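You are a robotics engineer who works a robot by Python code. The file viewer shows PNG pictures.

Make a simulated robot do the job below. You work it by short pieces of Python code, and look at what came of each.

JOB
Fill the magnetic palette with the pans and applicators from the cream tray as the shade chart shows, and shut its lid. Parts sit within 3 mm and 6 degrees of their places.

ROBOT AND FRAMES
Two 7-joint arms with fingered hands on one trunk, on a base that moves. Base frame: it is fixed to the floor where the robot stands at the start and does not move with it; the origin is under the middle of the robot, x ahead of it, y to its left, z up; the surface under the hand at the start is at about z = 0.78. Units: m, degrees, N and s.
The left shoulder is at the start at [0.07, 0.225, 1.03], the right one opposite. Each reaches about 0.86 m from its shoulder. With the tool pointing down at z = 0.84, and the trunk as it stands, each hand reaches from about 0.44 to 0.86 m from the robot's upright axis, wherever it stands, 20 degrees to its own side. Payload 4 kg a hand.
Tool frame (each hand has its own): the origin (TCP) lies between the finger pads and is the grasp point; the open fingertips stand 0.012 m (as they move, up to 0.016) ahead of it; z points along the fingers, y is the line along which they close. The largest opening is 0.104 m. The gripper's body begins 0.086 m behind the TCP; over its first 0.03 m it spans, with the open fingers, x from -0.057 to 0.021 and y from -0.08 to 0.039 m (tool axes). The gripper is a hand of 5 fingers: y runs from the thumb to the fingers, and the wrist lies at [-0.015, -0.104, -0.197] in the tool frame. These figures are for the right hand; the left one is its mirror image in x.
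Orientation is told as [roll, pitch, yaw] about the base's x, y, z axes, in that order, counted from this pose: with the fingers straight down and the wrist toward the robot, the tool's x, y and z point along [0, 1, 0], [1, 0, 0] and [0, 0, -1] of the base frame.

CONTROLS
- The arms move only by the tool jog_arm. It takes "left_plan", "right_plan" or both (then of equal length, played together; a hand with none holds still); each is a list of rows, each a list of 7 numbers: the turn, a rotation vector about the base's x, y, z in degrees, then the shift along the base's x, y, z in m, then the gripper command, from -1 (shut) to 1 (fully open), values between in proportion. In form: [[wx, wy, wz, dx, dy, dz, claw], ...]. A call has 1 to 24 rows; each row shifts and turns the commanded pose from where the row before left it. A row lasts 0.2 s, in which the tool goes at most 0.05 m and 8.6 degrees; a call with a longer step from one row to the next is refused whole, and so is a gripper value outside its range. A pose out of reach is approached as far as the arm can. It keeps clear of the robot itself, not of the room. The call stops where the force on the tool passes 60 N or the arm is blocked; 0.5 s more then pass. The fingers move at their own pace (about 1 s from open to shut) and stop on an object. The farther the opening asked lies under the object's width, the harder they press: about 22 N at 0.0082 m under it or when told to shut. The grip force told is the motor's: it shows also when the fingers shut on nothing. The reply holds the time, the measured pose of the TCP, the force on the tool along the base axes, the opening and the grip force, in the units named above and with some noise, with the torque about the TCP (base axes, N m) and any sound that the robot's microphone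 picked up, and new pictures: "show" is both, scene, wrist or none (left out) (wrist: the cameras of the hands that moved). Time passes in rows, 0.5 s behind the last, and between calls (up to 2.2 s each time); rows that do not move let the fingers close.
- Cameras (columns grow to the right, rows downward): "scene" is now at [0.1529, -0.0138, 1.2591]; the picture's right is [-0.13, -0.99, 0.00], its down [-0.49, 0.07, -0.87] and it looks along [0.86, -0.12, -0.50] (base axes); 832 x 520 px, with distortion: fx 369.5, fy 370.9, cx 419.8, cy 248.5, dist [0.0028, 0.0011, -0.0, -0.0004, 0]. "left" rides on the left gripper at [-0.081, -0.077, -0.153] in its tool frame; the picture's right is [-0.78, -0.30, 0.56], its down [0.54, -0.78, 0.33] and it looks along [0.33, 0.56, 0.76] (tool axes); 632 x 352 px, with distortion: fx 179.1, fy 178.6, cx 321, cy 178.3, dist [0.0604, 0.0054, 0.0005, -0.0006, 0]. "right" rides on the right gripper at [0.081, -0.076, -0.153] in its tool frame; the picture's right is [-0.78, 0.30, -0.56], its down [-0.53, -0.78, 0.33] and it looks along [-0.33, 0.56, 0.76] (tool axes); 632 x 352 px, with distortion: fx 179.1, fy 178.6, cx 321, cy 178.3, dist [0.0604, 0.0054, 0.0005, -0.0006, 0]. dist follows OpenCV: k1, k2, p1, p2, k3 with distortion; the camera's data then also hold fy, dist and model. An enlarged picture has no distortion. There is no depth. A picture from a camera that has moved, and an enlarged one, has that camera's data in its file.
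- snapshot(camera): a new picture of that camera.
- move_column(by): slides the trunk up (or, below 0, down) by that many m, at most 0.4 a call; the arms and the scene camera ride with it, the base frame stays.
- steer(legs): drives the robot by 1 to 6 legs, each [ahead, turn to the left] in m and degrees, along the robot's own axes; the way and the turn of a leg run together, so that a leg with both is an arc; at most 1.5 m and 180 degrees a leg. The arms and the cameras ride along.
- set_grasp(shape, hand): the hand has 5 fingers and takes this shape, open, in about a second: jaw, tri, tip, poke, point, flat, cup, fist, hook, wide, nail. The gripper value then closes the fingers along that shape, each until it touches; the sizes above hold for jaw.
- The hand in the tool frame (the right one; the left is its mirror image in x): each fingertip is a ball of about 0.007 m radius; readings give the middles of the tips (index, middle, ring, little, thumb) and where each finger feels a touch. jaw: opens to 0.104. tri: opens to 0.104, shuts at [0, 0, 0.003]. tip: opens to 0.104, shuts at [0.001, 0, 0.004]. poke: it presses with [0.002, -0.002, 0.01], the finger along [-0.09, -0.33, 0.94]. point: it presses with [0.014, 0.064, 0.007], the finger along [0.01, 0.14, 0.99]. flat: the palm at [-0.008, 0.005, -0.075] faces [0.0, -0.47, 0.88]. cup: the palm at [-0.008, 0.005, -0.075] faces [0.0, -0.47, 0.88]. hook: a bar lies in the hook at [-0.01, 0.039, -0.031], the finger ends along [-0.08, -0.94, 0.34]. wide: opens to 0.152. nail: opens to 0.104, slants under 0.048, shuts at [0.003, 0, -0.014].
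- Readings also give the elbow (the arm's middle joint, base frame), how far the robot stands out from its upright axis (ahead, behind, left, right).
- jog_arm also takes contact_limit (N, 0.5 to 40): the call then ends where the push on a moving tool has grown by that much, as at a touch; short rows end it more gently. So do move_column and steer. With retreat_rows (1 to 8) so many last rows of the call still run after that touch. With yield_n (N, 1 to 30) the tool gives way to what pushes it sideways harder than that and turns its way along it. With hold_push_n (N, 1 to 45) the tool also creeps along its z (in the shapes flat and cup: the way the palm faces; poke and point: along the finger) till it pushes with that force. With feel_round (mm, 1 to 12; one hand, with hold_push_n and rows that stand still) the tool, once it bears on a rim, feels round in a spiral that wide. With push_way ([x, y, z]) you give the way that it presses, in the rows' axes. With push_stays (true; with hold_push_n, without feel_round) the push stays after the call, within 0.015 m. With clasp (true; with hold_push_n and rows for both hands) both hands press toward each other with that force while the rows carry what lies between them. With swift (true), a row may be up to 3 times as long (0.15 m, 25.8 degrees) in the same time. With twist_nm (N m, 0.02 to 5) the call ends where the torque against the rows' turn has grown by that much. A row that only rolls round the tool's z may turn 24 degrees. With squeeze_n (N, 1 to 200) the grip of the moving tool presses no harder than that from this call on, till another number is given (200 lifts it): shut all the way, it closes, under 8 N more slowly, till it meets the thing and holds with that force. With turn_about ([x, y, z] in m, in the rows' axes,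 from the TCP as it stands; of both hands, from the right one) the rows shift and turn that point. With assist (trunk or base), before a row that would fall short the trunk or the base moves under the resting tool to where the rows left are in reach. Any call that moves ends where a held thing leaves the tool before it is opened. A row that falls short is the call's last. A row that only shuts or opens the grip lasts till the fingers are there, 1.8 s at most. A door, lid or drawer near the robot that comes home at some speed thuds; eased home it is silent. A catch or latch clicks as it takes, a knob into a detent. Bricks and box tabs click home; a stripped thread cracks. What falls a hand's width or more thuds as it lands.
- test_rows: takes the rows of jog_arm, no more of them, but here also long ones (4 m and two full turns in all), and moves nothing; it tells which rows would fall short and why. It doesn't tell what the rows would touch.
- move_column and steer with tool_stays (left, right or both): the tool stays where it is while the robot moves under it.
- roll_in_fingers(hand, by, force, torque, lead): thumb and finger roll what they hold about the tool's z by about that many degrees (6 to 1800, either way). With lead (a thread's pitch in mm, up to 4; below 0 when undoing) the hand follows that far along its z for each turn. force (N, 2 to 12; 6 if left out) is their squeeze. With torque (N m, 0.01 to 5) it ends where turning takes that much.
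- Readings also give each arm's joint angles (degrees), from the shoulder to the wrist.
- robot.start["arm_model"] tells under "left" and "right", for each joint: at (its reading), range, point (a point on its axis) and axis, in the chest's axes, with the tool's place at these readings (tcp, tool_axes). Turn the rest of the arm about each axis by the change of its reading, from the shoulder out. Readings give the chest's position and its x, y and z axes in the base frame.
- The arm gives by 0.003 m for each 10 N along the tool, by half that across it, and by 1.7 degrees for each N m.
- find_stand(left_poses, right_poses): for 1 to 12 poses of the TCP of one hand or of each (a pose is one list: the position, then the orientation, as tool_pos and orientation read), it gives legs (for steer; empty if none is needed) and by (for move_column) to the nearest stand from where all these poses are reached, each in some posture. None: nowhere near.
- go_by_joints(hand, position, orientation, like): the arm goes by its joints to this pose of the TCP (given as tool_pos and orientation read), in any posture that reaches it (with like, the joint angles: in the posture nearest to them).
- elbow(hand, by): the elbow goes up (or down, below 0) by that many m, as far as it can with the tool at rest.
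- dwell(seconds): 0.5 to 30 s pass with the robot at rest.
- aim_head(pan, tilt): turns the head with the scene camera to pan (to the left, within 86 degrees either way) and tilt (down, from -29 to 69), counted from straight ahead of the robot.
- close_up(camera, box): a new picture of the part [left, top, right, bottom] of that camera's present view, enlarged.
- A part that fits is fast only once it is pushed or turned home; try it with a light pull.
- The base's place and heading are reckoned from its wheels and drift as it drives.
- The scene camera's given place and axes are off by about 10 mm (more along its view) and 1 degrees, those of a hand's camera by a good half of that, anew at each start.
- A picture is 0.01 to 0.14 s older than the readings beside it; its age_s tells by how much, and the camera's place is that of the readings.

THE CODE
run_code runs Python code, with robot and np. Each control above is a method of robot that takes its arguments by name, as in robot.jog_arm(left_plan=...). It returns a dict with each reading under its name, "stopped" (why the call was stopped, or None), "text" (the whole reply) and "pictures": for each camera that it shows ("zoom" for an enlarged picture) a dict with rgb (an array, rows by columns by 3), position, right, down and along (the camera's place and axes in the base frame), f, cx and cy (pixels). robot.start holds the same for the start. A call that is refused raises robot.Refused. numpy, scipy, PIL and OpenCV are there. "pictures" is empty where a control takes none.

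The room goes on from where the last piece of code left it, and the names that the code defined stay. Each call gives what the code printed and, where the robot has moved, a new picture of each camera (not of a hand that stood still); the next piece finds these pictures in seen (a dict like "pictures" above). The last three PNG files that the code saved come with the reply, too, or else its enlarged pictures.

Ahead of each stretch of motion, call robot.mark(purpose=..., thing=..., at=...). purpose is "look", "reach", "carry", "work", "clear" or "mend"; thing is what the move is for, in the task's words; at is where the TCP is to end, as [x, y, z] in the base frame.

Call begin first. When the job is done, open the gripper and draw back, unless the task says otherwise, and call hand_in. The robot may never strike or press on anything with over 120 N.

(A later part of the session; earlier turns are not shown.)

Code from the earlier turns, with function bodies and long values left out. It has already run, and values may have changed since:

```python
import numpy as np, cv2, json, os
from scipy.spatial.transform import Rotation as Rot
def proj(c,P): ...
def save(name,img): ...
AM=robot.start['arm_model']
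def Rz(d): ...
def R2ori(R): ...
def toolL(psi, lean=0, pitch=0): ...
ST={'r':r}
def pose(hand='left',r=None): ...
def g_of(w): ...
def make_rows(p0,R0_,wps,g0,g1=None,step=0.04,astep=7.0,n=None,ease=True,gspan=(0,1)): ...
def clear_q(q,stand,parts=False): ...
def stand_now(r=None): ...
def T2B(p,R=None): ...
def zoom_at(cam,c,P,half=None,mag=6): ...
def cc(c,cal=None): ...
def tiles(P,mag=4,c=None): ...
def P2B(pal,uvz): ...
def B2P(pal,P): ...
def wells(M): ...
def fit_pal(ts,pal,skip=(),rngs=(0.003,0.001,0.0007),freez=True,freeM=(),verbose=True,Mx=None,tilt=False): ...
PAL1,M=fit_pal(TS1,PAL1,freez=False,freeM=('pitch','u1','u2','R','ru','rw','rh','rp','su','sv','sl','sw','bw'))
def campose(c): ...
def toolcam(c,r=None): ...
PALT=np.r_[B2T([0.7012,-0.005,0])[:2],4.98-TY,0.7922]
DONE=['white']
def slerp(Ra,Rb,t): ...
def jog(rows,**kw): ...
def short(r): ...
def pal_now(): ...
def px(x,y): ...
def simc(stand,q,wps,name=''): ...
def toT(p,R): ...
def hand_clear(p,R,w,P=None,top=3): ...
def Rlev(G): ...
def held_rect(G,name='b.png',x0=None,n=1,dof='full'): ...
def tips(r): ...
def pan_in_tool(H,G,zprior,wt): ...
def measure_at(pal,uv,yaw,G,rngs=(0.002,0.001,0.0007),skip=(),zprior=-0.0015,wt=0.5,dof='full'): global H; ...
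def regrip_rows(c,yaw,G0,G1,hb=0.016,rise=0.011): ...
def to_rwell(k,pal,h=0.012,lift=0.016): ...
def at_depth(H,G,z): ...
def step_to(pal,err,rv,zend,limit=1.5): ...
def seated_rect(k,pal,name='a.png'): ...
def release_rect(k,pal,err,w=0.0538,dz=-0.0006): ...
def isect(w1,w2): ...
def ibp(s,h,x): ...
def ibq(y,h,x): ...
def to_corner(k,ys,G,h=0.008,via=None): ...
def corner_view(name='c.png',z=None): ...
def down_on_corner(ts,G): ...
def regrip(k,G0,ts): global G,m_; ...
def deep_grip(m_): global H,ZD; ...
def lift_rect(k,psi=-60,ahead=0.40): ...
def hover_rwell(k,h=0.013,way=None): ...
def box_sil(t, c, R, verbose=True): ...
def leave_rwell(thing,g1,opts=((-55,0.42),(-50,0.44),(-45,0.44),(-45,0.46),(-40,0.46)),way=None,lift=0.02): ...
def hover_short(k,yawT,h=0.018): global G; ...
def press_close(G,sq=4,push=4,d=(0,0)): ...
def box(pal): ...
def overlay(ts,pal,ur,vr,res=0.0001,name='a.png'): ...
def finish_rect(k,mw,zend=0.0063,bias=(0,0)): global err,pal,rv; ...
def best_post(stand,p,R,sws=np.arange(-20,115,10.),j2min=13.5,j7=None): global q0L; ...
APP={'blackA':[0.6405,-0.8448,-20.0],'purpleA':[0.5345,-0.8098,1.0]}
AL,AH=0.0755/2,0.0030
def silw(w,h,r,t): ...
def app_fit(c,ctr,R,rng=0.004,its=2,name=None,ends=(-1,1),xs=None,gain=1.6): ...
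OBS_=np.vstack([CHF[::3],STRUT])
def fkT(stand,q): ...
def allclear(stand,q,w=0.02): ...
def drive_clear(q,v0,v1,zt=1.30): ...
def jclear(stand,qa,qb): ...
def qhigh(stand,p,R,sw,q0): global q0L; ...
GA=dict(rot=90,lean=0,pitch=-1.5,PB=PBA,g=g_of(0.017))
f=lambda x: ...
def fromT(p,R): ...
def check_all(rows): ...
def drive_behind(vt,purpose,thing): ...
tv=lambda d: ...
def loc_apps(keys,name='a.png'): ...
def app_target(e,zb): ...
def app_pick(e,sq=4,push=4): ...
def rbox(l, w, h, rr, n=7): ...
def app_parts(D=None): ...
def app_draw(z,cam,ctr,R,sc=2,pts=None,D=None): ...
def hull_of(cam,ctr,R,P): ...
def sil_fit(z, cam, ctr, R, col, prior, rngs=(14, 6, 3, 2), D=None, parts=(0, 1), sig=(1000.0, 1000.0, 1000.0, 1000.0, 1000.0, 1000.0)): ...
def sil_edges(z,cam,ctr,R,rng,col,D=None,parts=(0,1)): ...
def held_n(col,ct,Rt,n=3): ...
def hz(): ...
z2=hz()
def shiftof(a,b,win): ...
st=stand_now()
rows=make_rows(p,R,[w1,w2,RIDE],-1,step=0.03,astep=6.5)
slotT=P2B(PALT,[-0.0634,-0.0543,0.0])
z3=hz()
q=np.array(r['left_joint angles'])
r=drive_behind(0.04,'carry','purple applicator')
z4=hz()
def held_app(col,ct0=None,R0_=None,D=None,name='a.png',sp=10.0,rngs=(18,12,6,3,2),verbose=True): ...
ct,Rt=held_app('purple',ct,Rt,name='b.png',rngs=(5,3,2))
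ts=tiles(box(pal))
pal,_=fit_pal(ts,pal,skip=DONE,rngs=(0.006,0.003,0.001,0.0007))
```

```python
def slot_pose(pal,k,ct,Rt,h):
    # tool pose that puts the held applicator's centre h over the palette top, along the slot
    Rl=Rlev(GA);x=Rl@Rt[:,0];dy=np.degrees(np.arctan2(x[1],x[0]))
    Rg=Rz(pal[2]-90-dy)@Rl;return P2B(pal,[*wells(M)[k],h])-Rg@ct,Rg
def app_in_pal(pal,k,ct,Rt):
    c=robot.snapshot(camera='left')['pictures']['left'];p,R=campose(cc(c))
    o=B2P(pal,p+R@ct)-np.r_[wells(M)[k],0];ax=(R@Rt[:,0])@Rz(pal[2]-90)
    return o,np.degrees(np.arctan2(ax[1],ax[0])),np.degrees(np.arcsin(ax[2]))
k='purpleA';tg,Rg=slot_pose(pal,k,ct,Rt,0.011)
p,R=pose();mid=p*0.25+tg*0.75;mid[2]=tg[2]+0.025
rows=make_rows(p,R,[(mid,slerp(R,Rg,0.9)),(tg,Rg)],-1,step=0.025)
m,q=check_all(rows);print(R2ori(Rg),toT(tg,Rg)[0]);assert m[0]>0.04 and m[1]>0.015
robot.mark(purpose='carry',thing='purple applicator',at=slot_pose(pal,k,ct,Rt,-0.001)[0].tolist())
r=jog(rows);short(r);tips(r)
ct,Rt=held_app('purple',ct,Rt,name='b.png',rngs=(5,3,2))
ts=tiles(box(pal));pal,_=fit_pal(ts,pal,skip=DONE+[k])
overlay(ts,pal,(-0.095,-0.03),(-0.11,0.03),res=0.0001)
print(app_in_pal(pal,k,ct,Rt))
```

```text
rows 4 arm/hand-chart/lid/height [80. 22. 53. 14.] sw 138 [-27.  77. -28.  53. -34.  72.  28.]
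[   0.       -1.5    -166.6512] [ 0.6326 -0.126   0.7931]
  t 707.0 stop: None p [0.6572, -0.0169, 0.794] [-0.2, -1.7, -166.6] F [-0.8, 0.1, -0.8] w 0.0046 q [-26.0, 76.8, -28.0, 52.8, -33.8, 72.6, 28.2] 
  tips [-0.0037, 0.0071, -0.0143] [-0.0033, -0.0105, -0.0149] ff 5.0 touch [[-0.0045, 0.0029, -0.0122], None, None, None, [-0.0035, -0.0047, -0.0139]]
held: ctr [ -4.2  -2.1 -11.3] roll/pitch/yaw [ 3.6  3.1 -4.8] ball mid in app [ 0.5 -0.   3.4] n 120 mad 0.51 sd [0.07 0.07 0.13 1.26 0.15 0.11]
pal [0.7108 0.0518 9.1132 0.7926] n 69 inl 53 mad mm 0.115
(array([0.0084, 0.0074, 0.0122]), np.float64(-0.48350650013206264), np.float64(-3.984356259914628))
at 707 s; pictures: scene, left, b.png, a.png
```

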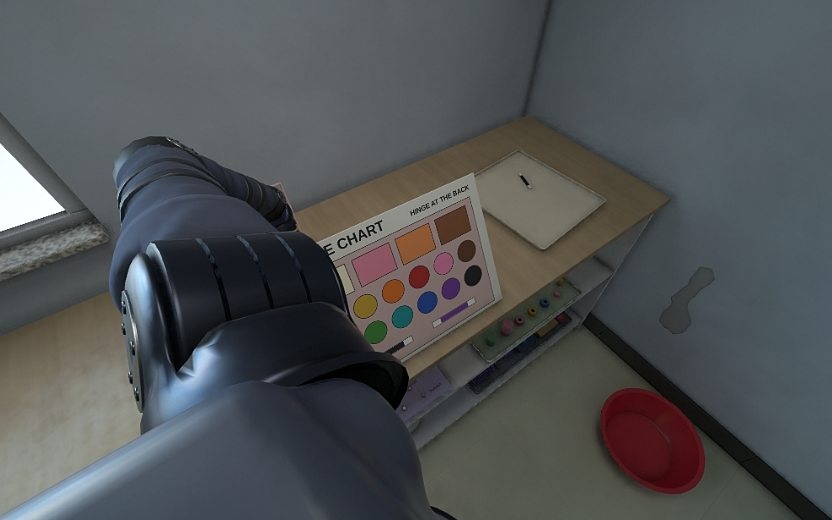

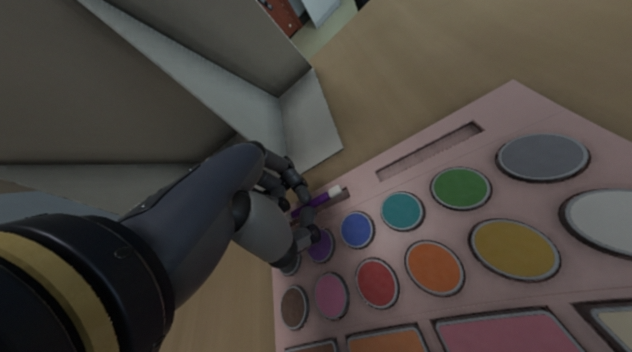

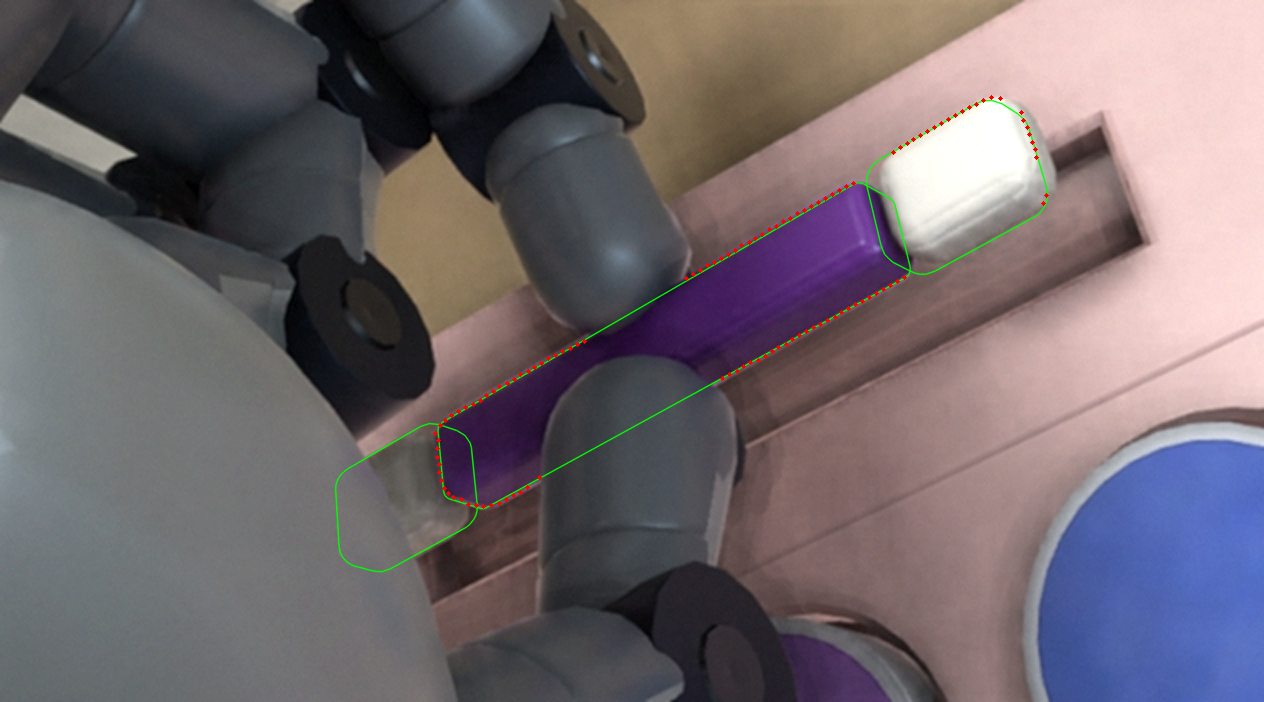

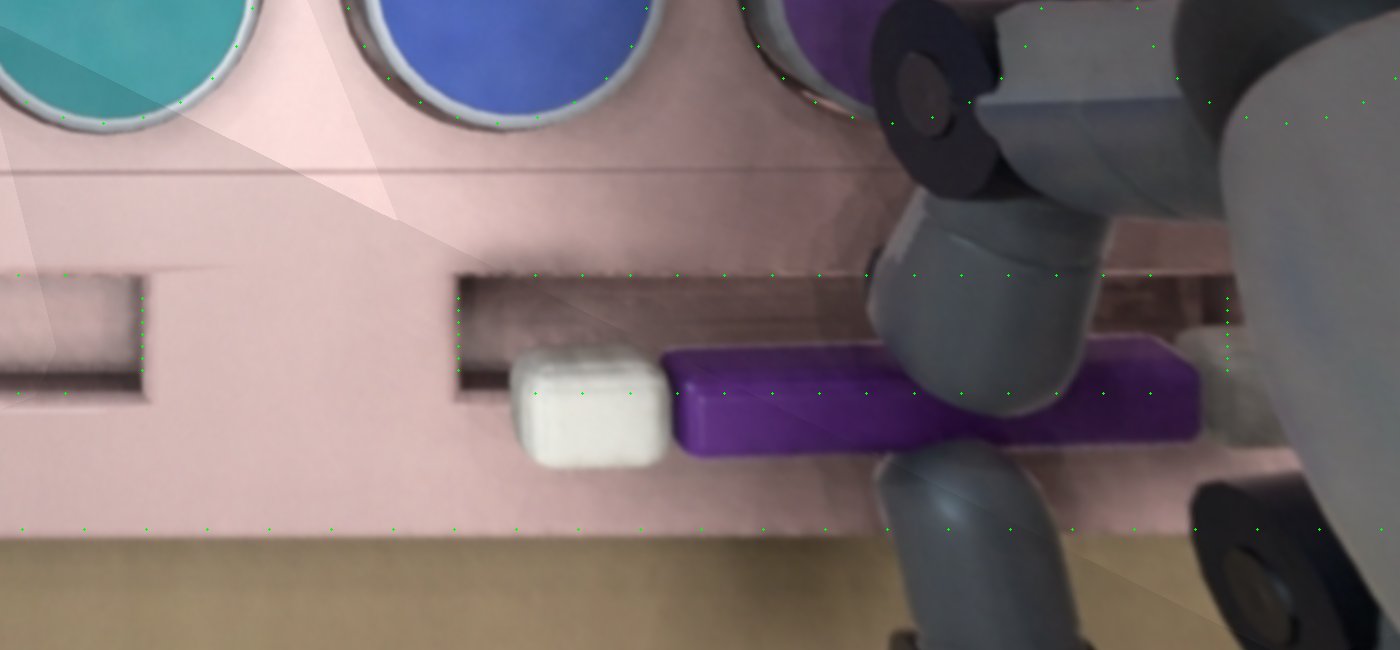

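```python
def app_in_pal(pal,k,ct,Rt,c=None):
    c=c or robot.snapshot(camera='left')['pictures']['left'];p,R=campose(c)
    o=B2P(pal,p+R@ct)-np.r_[wells(M)[k],0];ax=(R@Rt[:,0])@Rz(pal[2]-90)
    return o,np.degrees(np.arctan2(ax[1],ax[0])),np.degrees(np.arcsin(ax[2]))
Rl=Rlev(GA).T
ctA=np.array([-4.5,-2.0,-11.1])*1e-3;RtA=Rl@Rot.from_rotvec(np.radians([1.5,1.9,-4.0])).as_matrix()
def slot_meas(k,ct,Rt,n=3):
    global pal
    O=[]
    for i in range(n):
        c=robot.snapshot(camera='left')['pictures']['left'];ts=tiles(box(pal),c=c);pl,_=fit_pal(ts,pal,skip=DONE+[k],rngs=(0.002,0.001,0.0007),verbose=False)
        o,y,pt=app_in_pal(pl,k,ct,Rt,ts[0]);O.append([*o*1e3,y,pt,*pl])
    O=np.array(O);print(O.round(3));pal=O[:,5:].mean(0);return O[:,:5].mean(0)
o=slot_meas(k,ctA,RtA);print(o.round(2))
o2=app_in_pal(pal,k,ct,Rt);print(o2)
```

```text
[[ 1.514  0.065 13.135  0.331 -2.02   0.711  0.052  9.015  0.792]
 [ 1.567  0.074 13.168  0.358 -2.02   0.711  0.052  8.988  0.792]
 [ 1.693  0.073 13.201  0.401 -2.02   0.71   0.052  8.945  0.792]]
[ 1.59  0.07 13.17  0.36 -2.02]
(array([ 0.0017, -0.0003,  0.0133]), np.float64(-0.41159237839726054), np.float64(-3.3220760801413505))
at 707 s; pictures: 1732_zoom.png, 1733_zoom.png, 1734_zoom.png
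```

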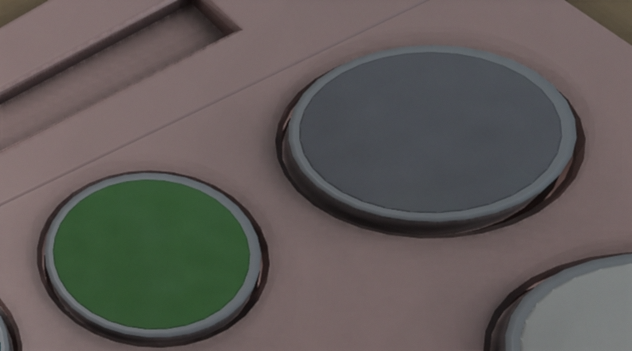

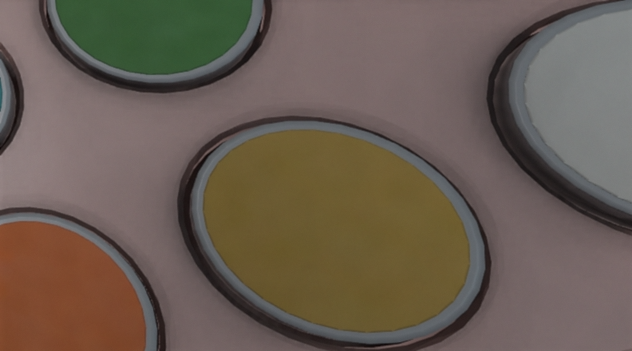

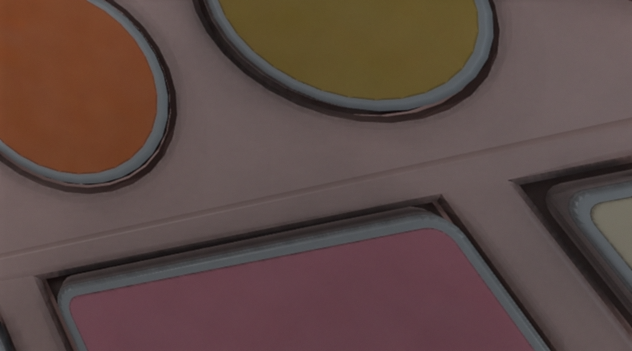

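```python
d=Rz(pal[2])@np.array([-0.0017,0,0])
dz=-(0.0130-0.0030)
rows=[[0,0,0,d[0]*.8,d[1]*.8,dz*.4,-1],[0,0,0,d[0]*.2,d[1]*.2,dz*.35,-1],[0,0,0,0,0,dz*.25,-1]]
r=jog(rows,contact_limit=2.0);short(r);tips(r)
ct,Rt=held_app('purple',ctA,RtA,name='b.png',rngs=(6,3,2))
o=slot_meas(k,ctA,RtA,2);print(o.round(2))
ts=tiles(box(pal));overlay(ts,pal,(-0.095,-0.03),(-0.11,0.03),res=0.0001)
```

```text
t 708.1 stop: None p [0.654, -0.0175, 0.7843] [-0.2, -1.6, -166.6] F [0.1, 0.2, 0.3] w 0.0046 q [-23.7, 75.0, -28.7, 51.3, -36.0, 72.9, 28.5] 
  tips [-0.0037, 0.0071, -0.0143] [-0.0033, -0.0105, -0.0149] ff 4.7 touch [[-0.0042, 0.0037, -0.0123], None, None, None, [-0.0028, -0.0091, -0.0124]]
held: ctr [ -4.3  -2.  -11.1] roll/pitch/yaw [ 2.   2.4 -4.4] ball mid in app [ 0.6 -0.   3.5] n 118 mad 0.59 sd [0.08 0.08 0.14 1.24 0.2  0.13]
[[-0.151 -0.059  3.778  0.533 -2.017  0.71   0.051  8.834  0.793]
 [-0.062 -0.054  3.827  0.549 -2.017  0.71   0.051  8.818  0.793]]
[-0.11 -0.06  3.8   0.54 -2.02]
at 708 s; pictures: scene, left, b.png, a.png
```

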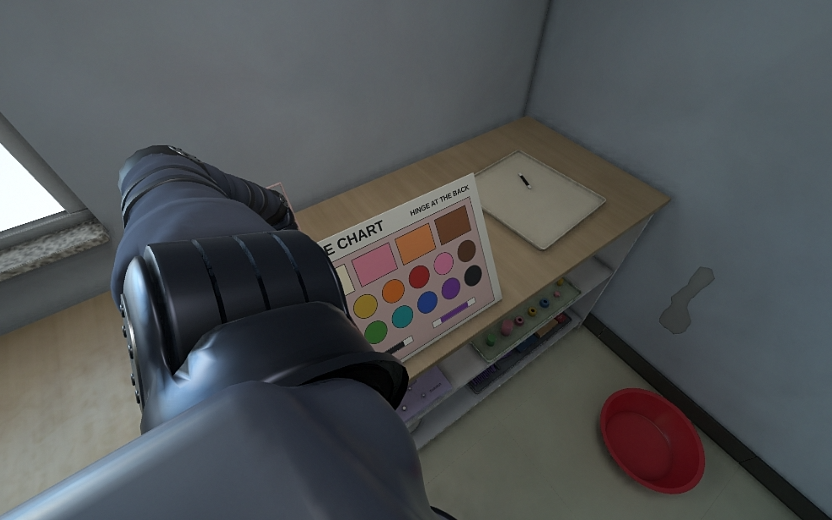

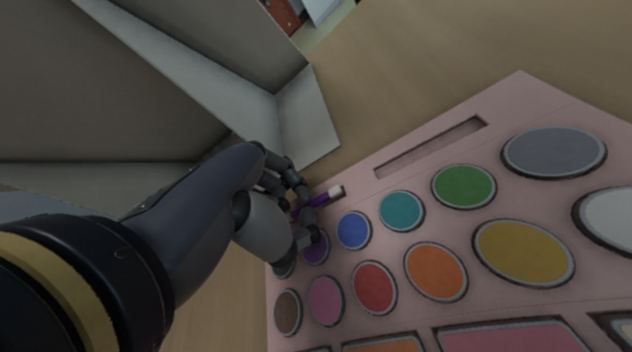

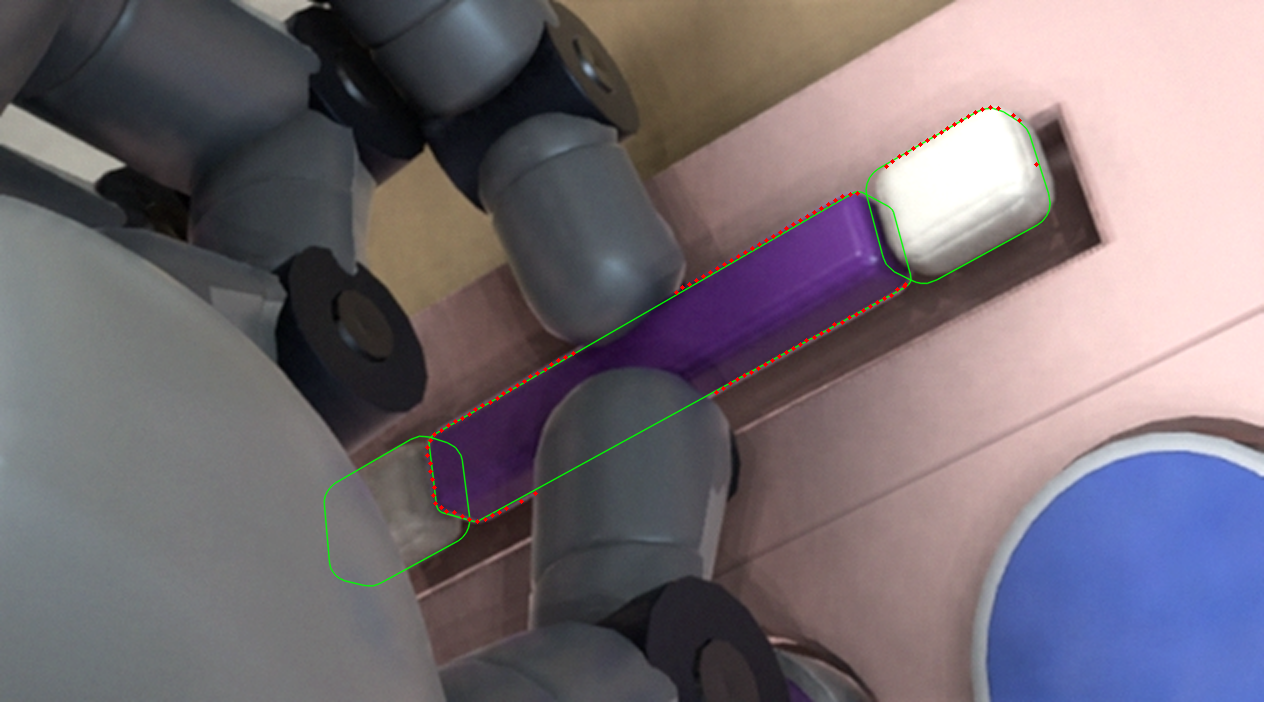

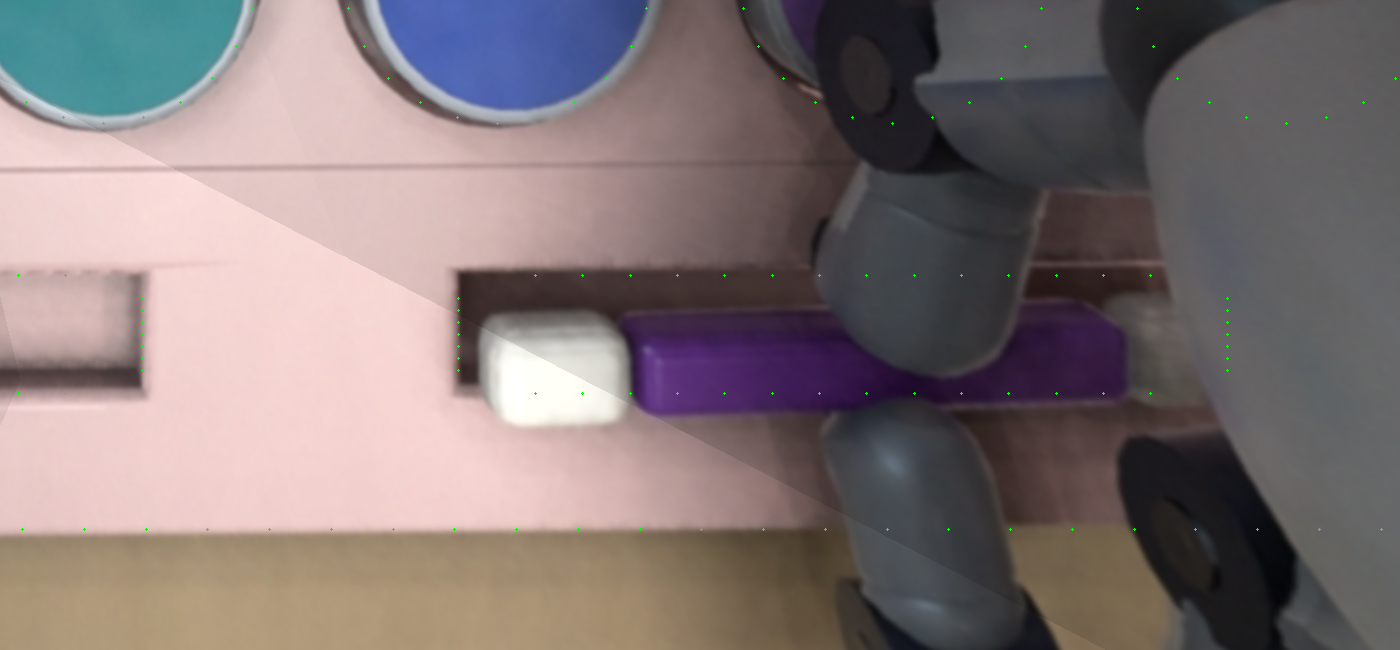

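```python
d=Rz(pal[2])@np.array([0.0004,0,0])
rows=[[0,0,0,d[0],d[1],-0.0015,-1],[0,0,0,0,0,-0.0012,-1],[0,0,0,0,0,-0.001,-1]]
r=jog(rows,contact_limit=2.0);short(r);tips(r)
ct,Rt=held_app('purple',ctA,RtA,name='b.png',rngs=(6,3,2))
pal[2]+=0.4
o=slot_meas(k,ct,Rt,2);print(o.round(2))
ts=tiles(box(pal));overlay(ts,pal,(-0.095,-0.03),(-0.11,0.03),res=0.0001)
```

```text
t 709.1 stop: stopped in row 2 (left hand): the force on the tool changed by as much as was asked; the commanded pose now lies on the row's line, as far along as the tool got p [0.6544, -0.0173, 0.7848] [-0.1, -1.5, -166.6] F [-0.8, 0.1, 0.4] w 0.0037 q [-23.8, 75.1, -28.7, 51.3, -35.9, 72.9, 28.5] 
  tips [-0.0039, 0.0079, -0.0131] [-0.0038, -0.0108, -0.0146] ff 5.1 touch [[-0.003, 0.0035, -0.0127], None, None, None, [-0.0041, -0.0056, -0.0129]]
held: ctr [ -4.7  -1.5 -10.4] roll/pitch/yaw [0.3 2.7 2.9] ball mid in app [ 0.7 -0.   3.5] n 127 mad 0.56 sd [0.06 0.06 0.11 1.1  0.18 0.12]
[[-1.694  0.022  1.469  7.265 -2.766  0.711  0.051  8.948  0.795]
 [-1.656  0.026  1.457  7.282 -2.766  0.711  0.051  8.931  0.795]]
[-1.68  0.02  1.46  7.27 -2.77]
at 709 s; pictures: scene, b.png, a.png
```

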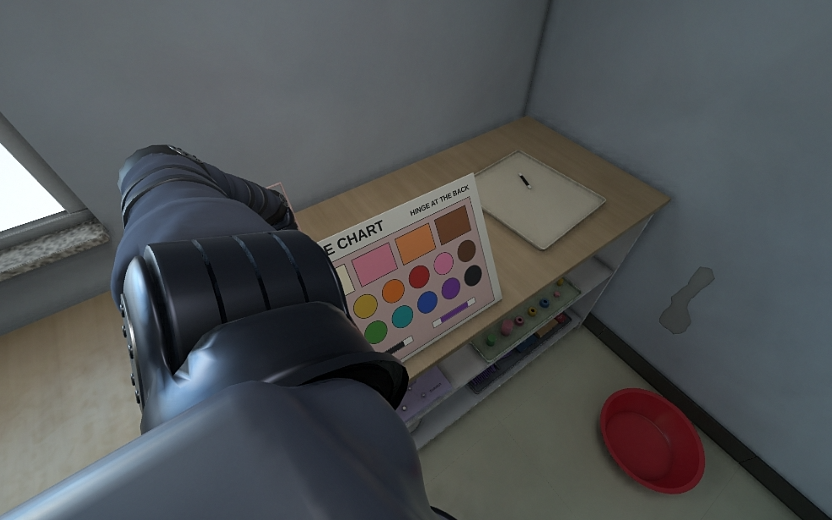

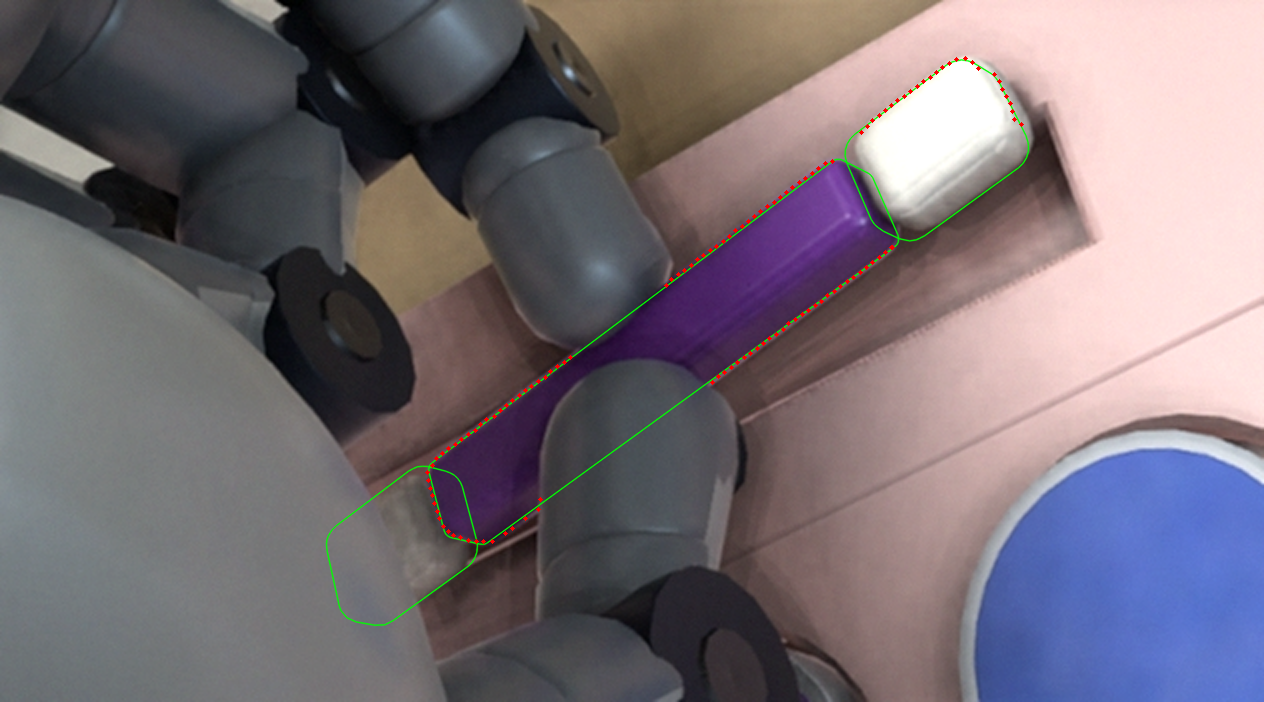

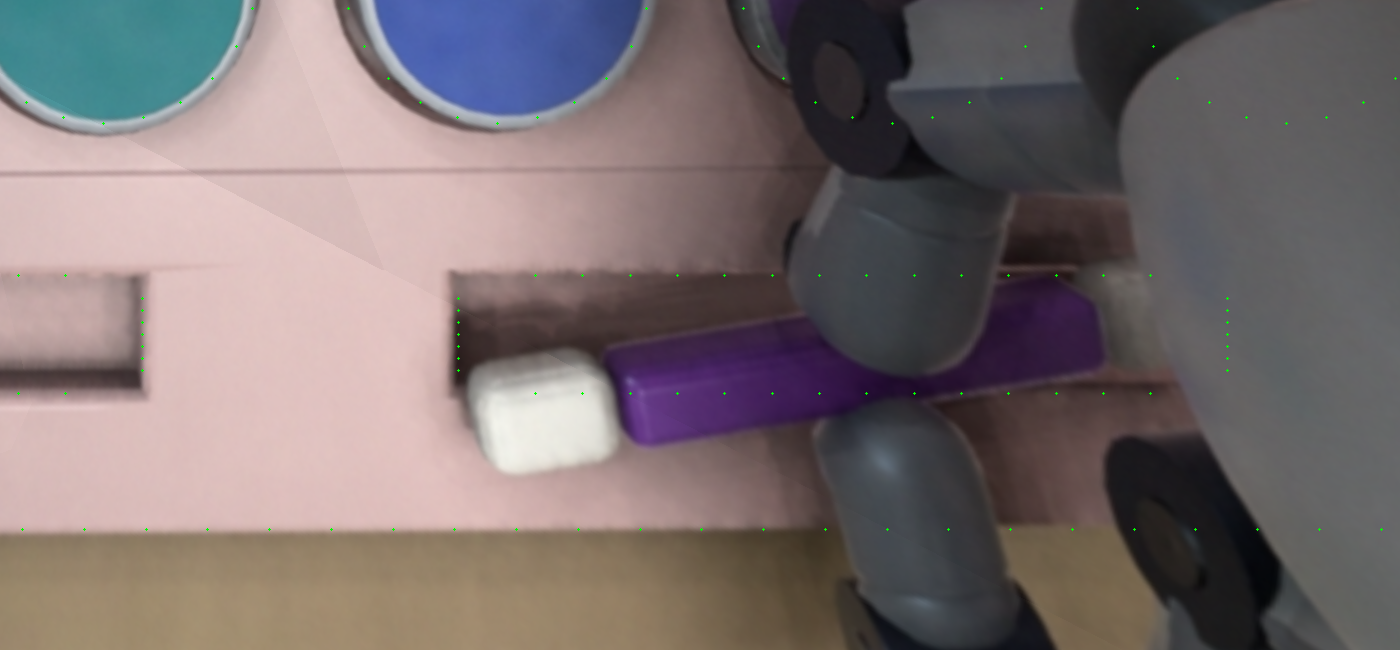

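```python
p,R=pose();d=Rz(pal[2])@np.array([0.0014,0.0,0])
robot.mark(purpose='mend',thing='purple applicator',at=(p+d).tolist())
rows=[[0,0,-1.5,d[0]*.3,d[1]*.3,0.0005,-1],[0,0,-3,d[0]*.4,d[1]*.4,0,-1],[0,0,-2.2,d[0]*.3,d[1]*.3,0,-1]]
r=jog(rows,turn_about=(R@ct).tolist());short(r);tips(r)
ct,Rt=held_app('purple',ct,Rt,name='b.png',rngs=(12,6,3,2))
o=slot_meas(k,ct,Rt,2);print(o.round(2))
ts=tiles(box(pal));overlay(ts,pal,(-0.095,-0.03),(-0.11,0.03),res=0.0001)
```

```text
t 710.0 stop: None p [0.6564, -0.0155, 0.7856] [0.0, -1.4, -173.3] F [0.2, 0.6, 0.6] w 0.0038 q [-20.1, 74.6, -30.2, 50.6, -41.4, 75.4, 25.8] 
  tips [-0.0039, 0.0079, -0.0131] [-0.0038, -0.0108, -0.0146] ff 5.1 touch [[-0.0031, 0.0026, -0.0117], None, None, None, [-0.0027, -0.0102, -0.0121]]
held: ctr [ -4.3  -1.7 -10.3] roll/pitch/yaw [ 2.5  2.4 -0.1] ball mid in app [ 0.3 -0.   3.6] n 119 mad 0.62 sd [0.08 0.08 0.14 1.33 0.2  0.14]
[[-2.236 -0.285 -1.677 -2.529 -2.398  0.715  0.051  9.198  0.797]
 [-2.331 -0.293 -1.751 -2.545 -2.398  0.716  0.051  9.214  0.798]]
[-2.28 -0.29 -1.71 -2.54 -2.4 ]
at 710 s; pictures: scene, left, b.png, a.png
```

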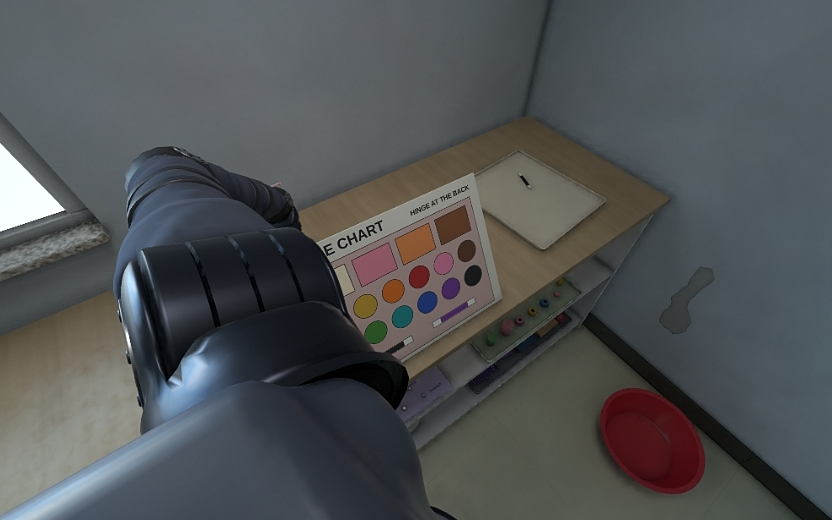

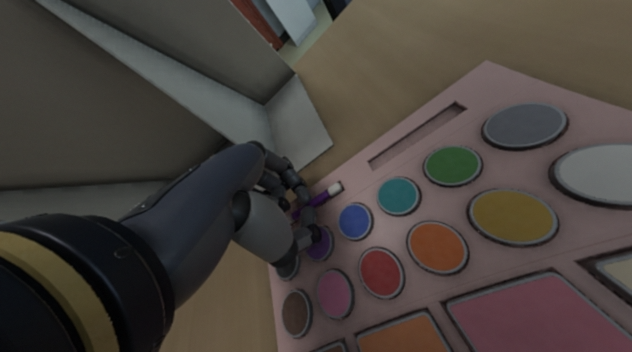

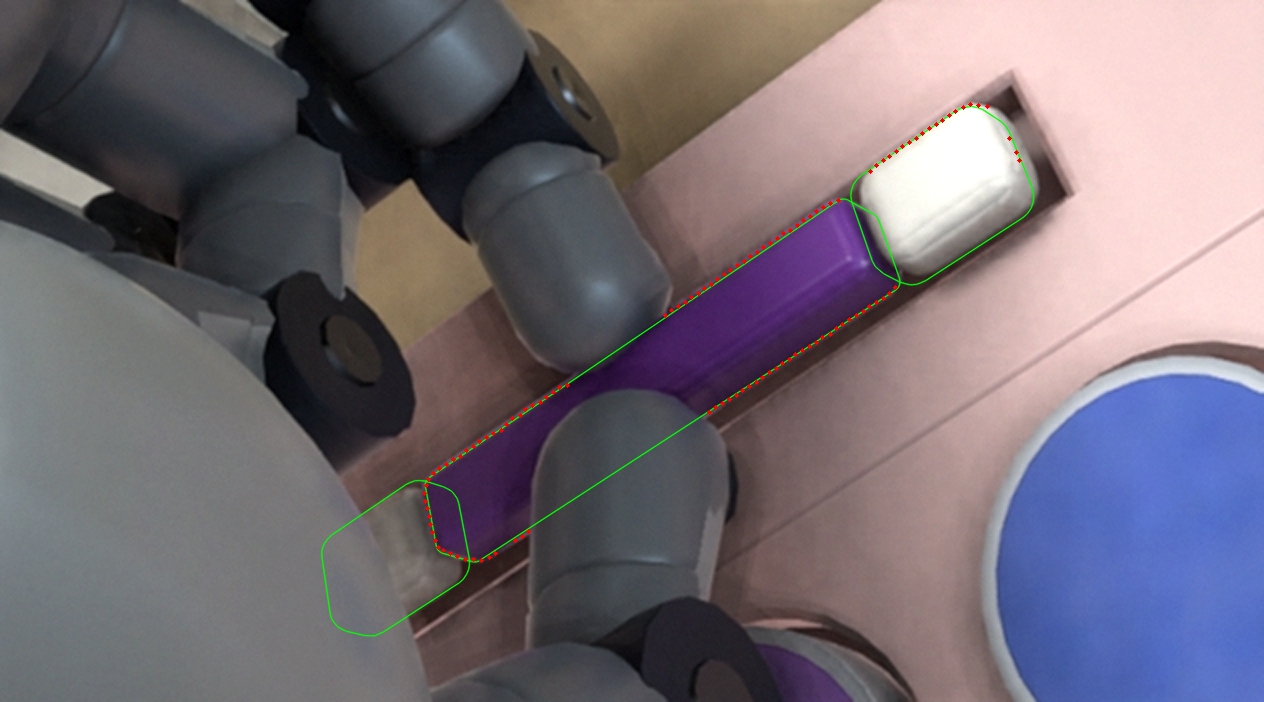

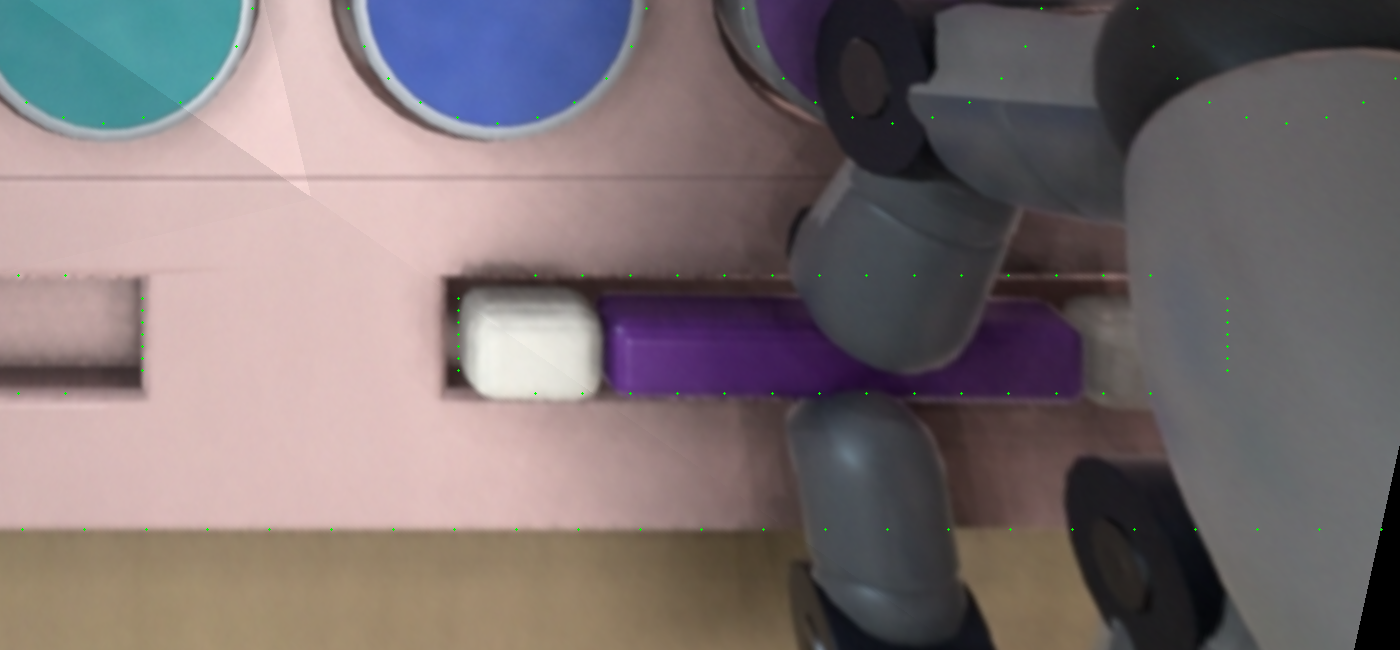

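```python
p,R=pose();d=Rz(pal[2])@np.array([-0.0003,0.0,0]);go=g_of(0.012)
robot.mark(purpose='carry',thing='purple applicator',at=(p+d).tolist())
r=jog([[0,0,1.4,d[0],d[1],0,-1],[0,0,0,0,0,0,-1],[0,0,0,0,0,0,go]],turn_about=(R@ct).tolist());short(r);tips(r)
z=hz();save('a.png',np.clip(z['rgb']*1.6,0,255).astype(np.uint8))
```

```text
t 711.5 stop: None p [0.6568, -0.0166, 0.7859] [-0.2, -1.3, -172.0] F [-0.1, -0.7, 1.7] w 0.0128 q [-21.0, 74.9, -29.9, 51.0, -40.1, 74.7, 26.4] 
  tips [-0.0038, 0.0114, -0.0144] [-0.0032, -0.0151, -0.016] ff 0.0 touch [None, None, None, None, [-0.0016, -0.0233, -0.0101]]
at 712 s; pictures: scene, left, a.png
```

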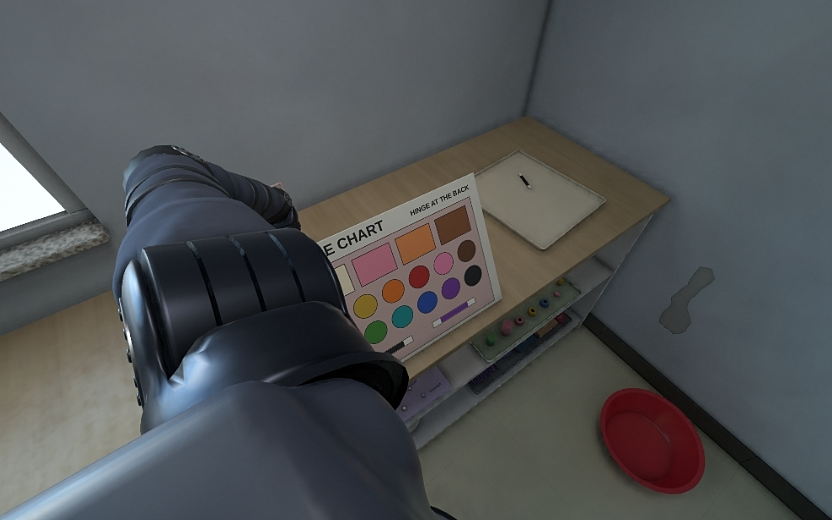

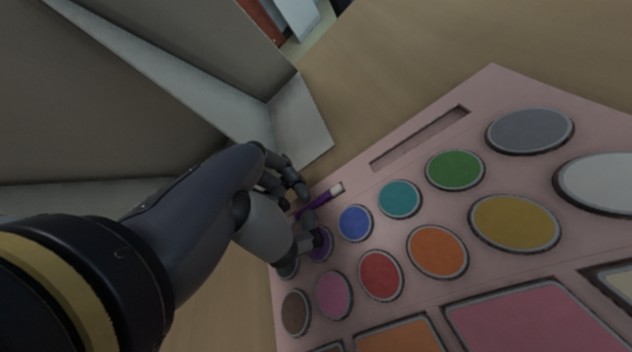

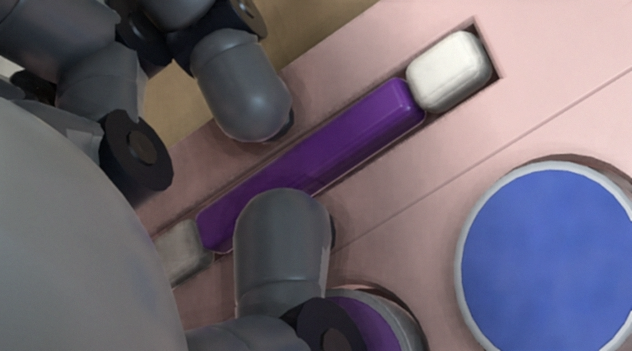

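```python
st=stand_now();p,R=pose()
RIDE=fromT([0.655,st[1]-0.18,0.85],toolL(-179.9,0,-1.5))
rows=make_rows(p,R,[(p+[0,0,0.022],R),RIDE],go,GA['g'],step=0.025,gspan=(0.3,1))
m,q=check_all(rows);assert m[0]>0.04
robot.mark(purpose='clear',thing='purple applicator',at=RIDE[0].tolist())
r=jog(rows);short(r);tips(r)
pal=np.array([0.7108,0.0515,9.2,0.7926])
ts=tiles(box(pal));pal,_=fit_pal(ts,pal,skip=DONE+[k],rngs=(0.004,0.002,0.001,0.0007))
overlay(ts,pal,(-0.095,-0.0),(-0.125,0.02),res=0.0001)
z=zoom_at('left',cc(robot.snapshot(camera='left')['pictures']['left']),P2B(pal,[[*wells(M)[k],0]]),mag=5);save('b.png',np.clip(z['rgb']*1.5,0,255).astype(np.uint8))
```

```text
rows 4 arm/hand-chart/lid/height [83. 24. 57. 19.] sw 142 [-30.  85. -27.  55. -29.  77.  26.]
  t 713.0 stop: None p [0.6805, -0.0307, 0.8503] [0.2, -1.6, -170.8] F [0.1, 0.4, 0.6] w 0.0173 q [-29.8, 85.3, -26.9, 55.2, -28.7, 76.5, 25.9] 
  tips [-0.0031, 0.0161, -0.0141] [-0.0024, -0.0156, -0.0154] ff 0.0 touch None
pal [0.7103 0.0505 8.9025 0.7933] n 82 inl 67 mad mm 0.153
at 713 s; pictures: scene, left, a.png, b.png
```

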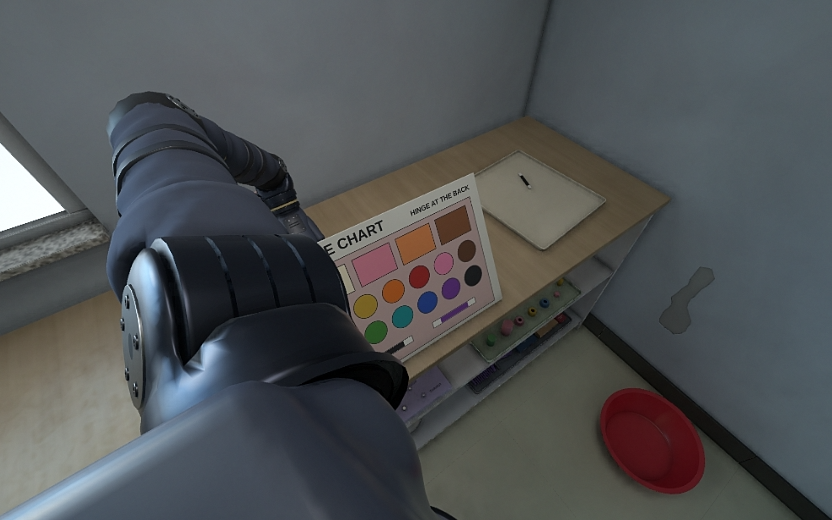

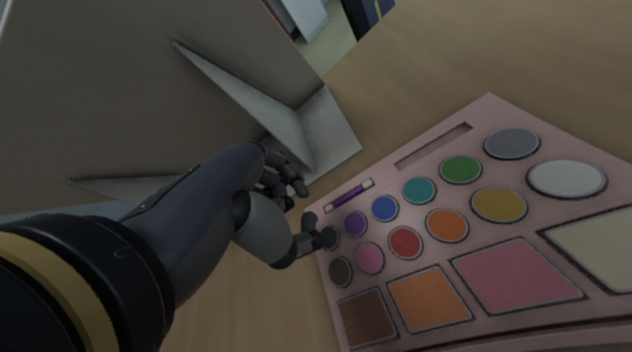

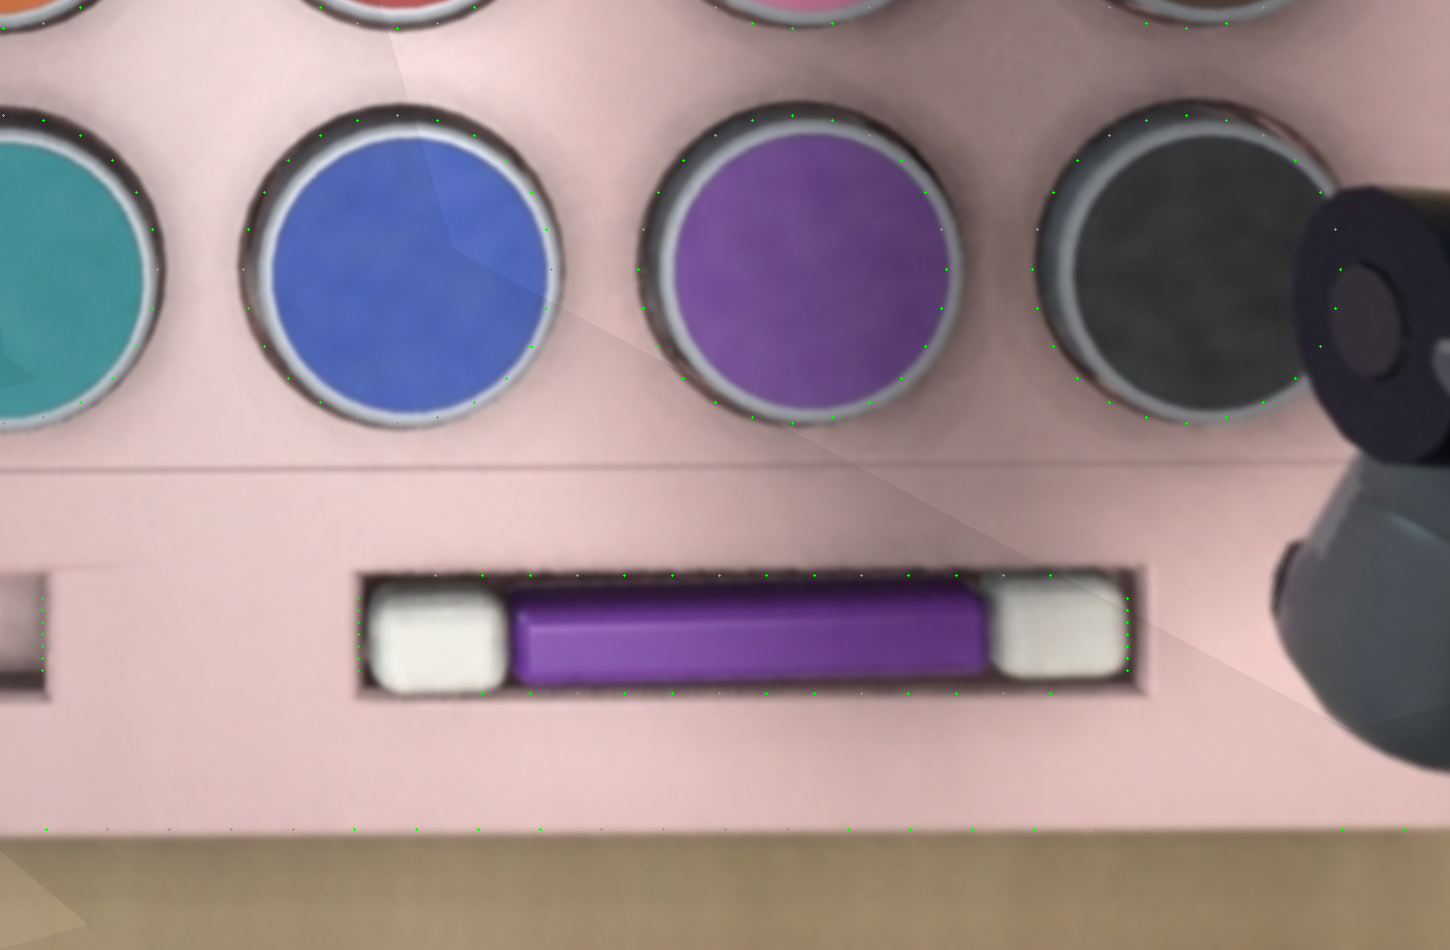

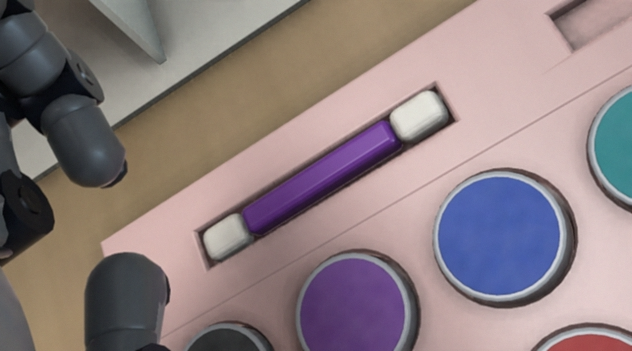

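```python
DONE.append('purpleA');APP['blackA']=[0.6443,-0.8459,-19.7]
r=drive_behind(-0.46,'reach','black applicator');short(r)
st=stand_now();k='blackA'
P,Ra=T2B([*APP[k][:2],0.785+AH],Rz(APP[k][2]))
c=robot.snapshot(camera='left')['pictures']['left'];print(proj(cc(c),P[None]))
fb=loc_apps(['blackA'])
```

```text
drive clearances [121.  60.  69.  69.]
drive from [  0.027   0.036 -90.053] leg 0.496 0.0 clear 97
  t 716.0 None stand [  0.026  -0.458 -90.053   1.3  ] w 0.0173 
  t 716.0 stop: None p [0.7568, -0.5177, 0.8506] [0.5, -1.7, -170.7] F [0.0, 0.1, -0.3] w 0.0173 q [-30.1, 85.6, -27.0, 55.4, -28.4, 76.3, 25.8] 
[[238.0988 271.4716]]
  applicator: too few 4
at 716 s; pictures: scene, right, left, a.png
```

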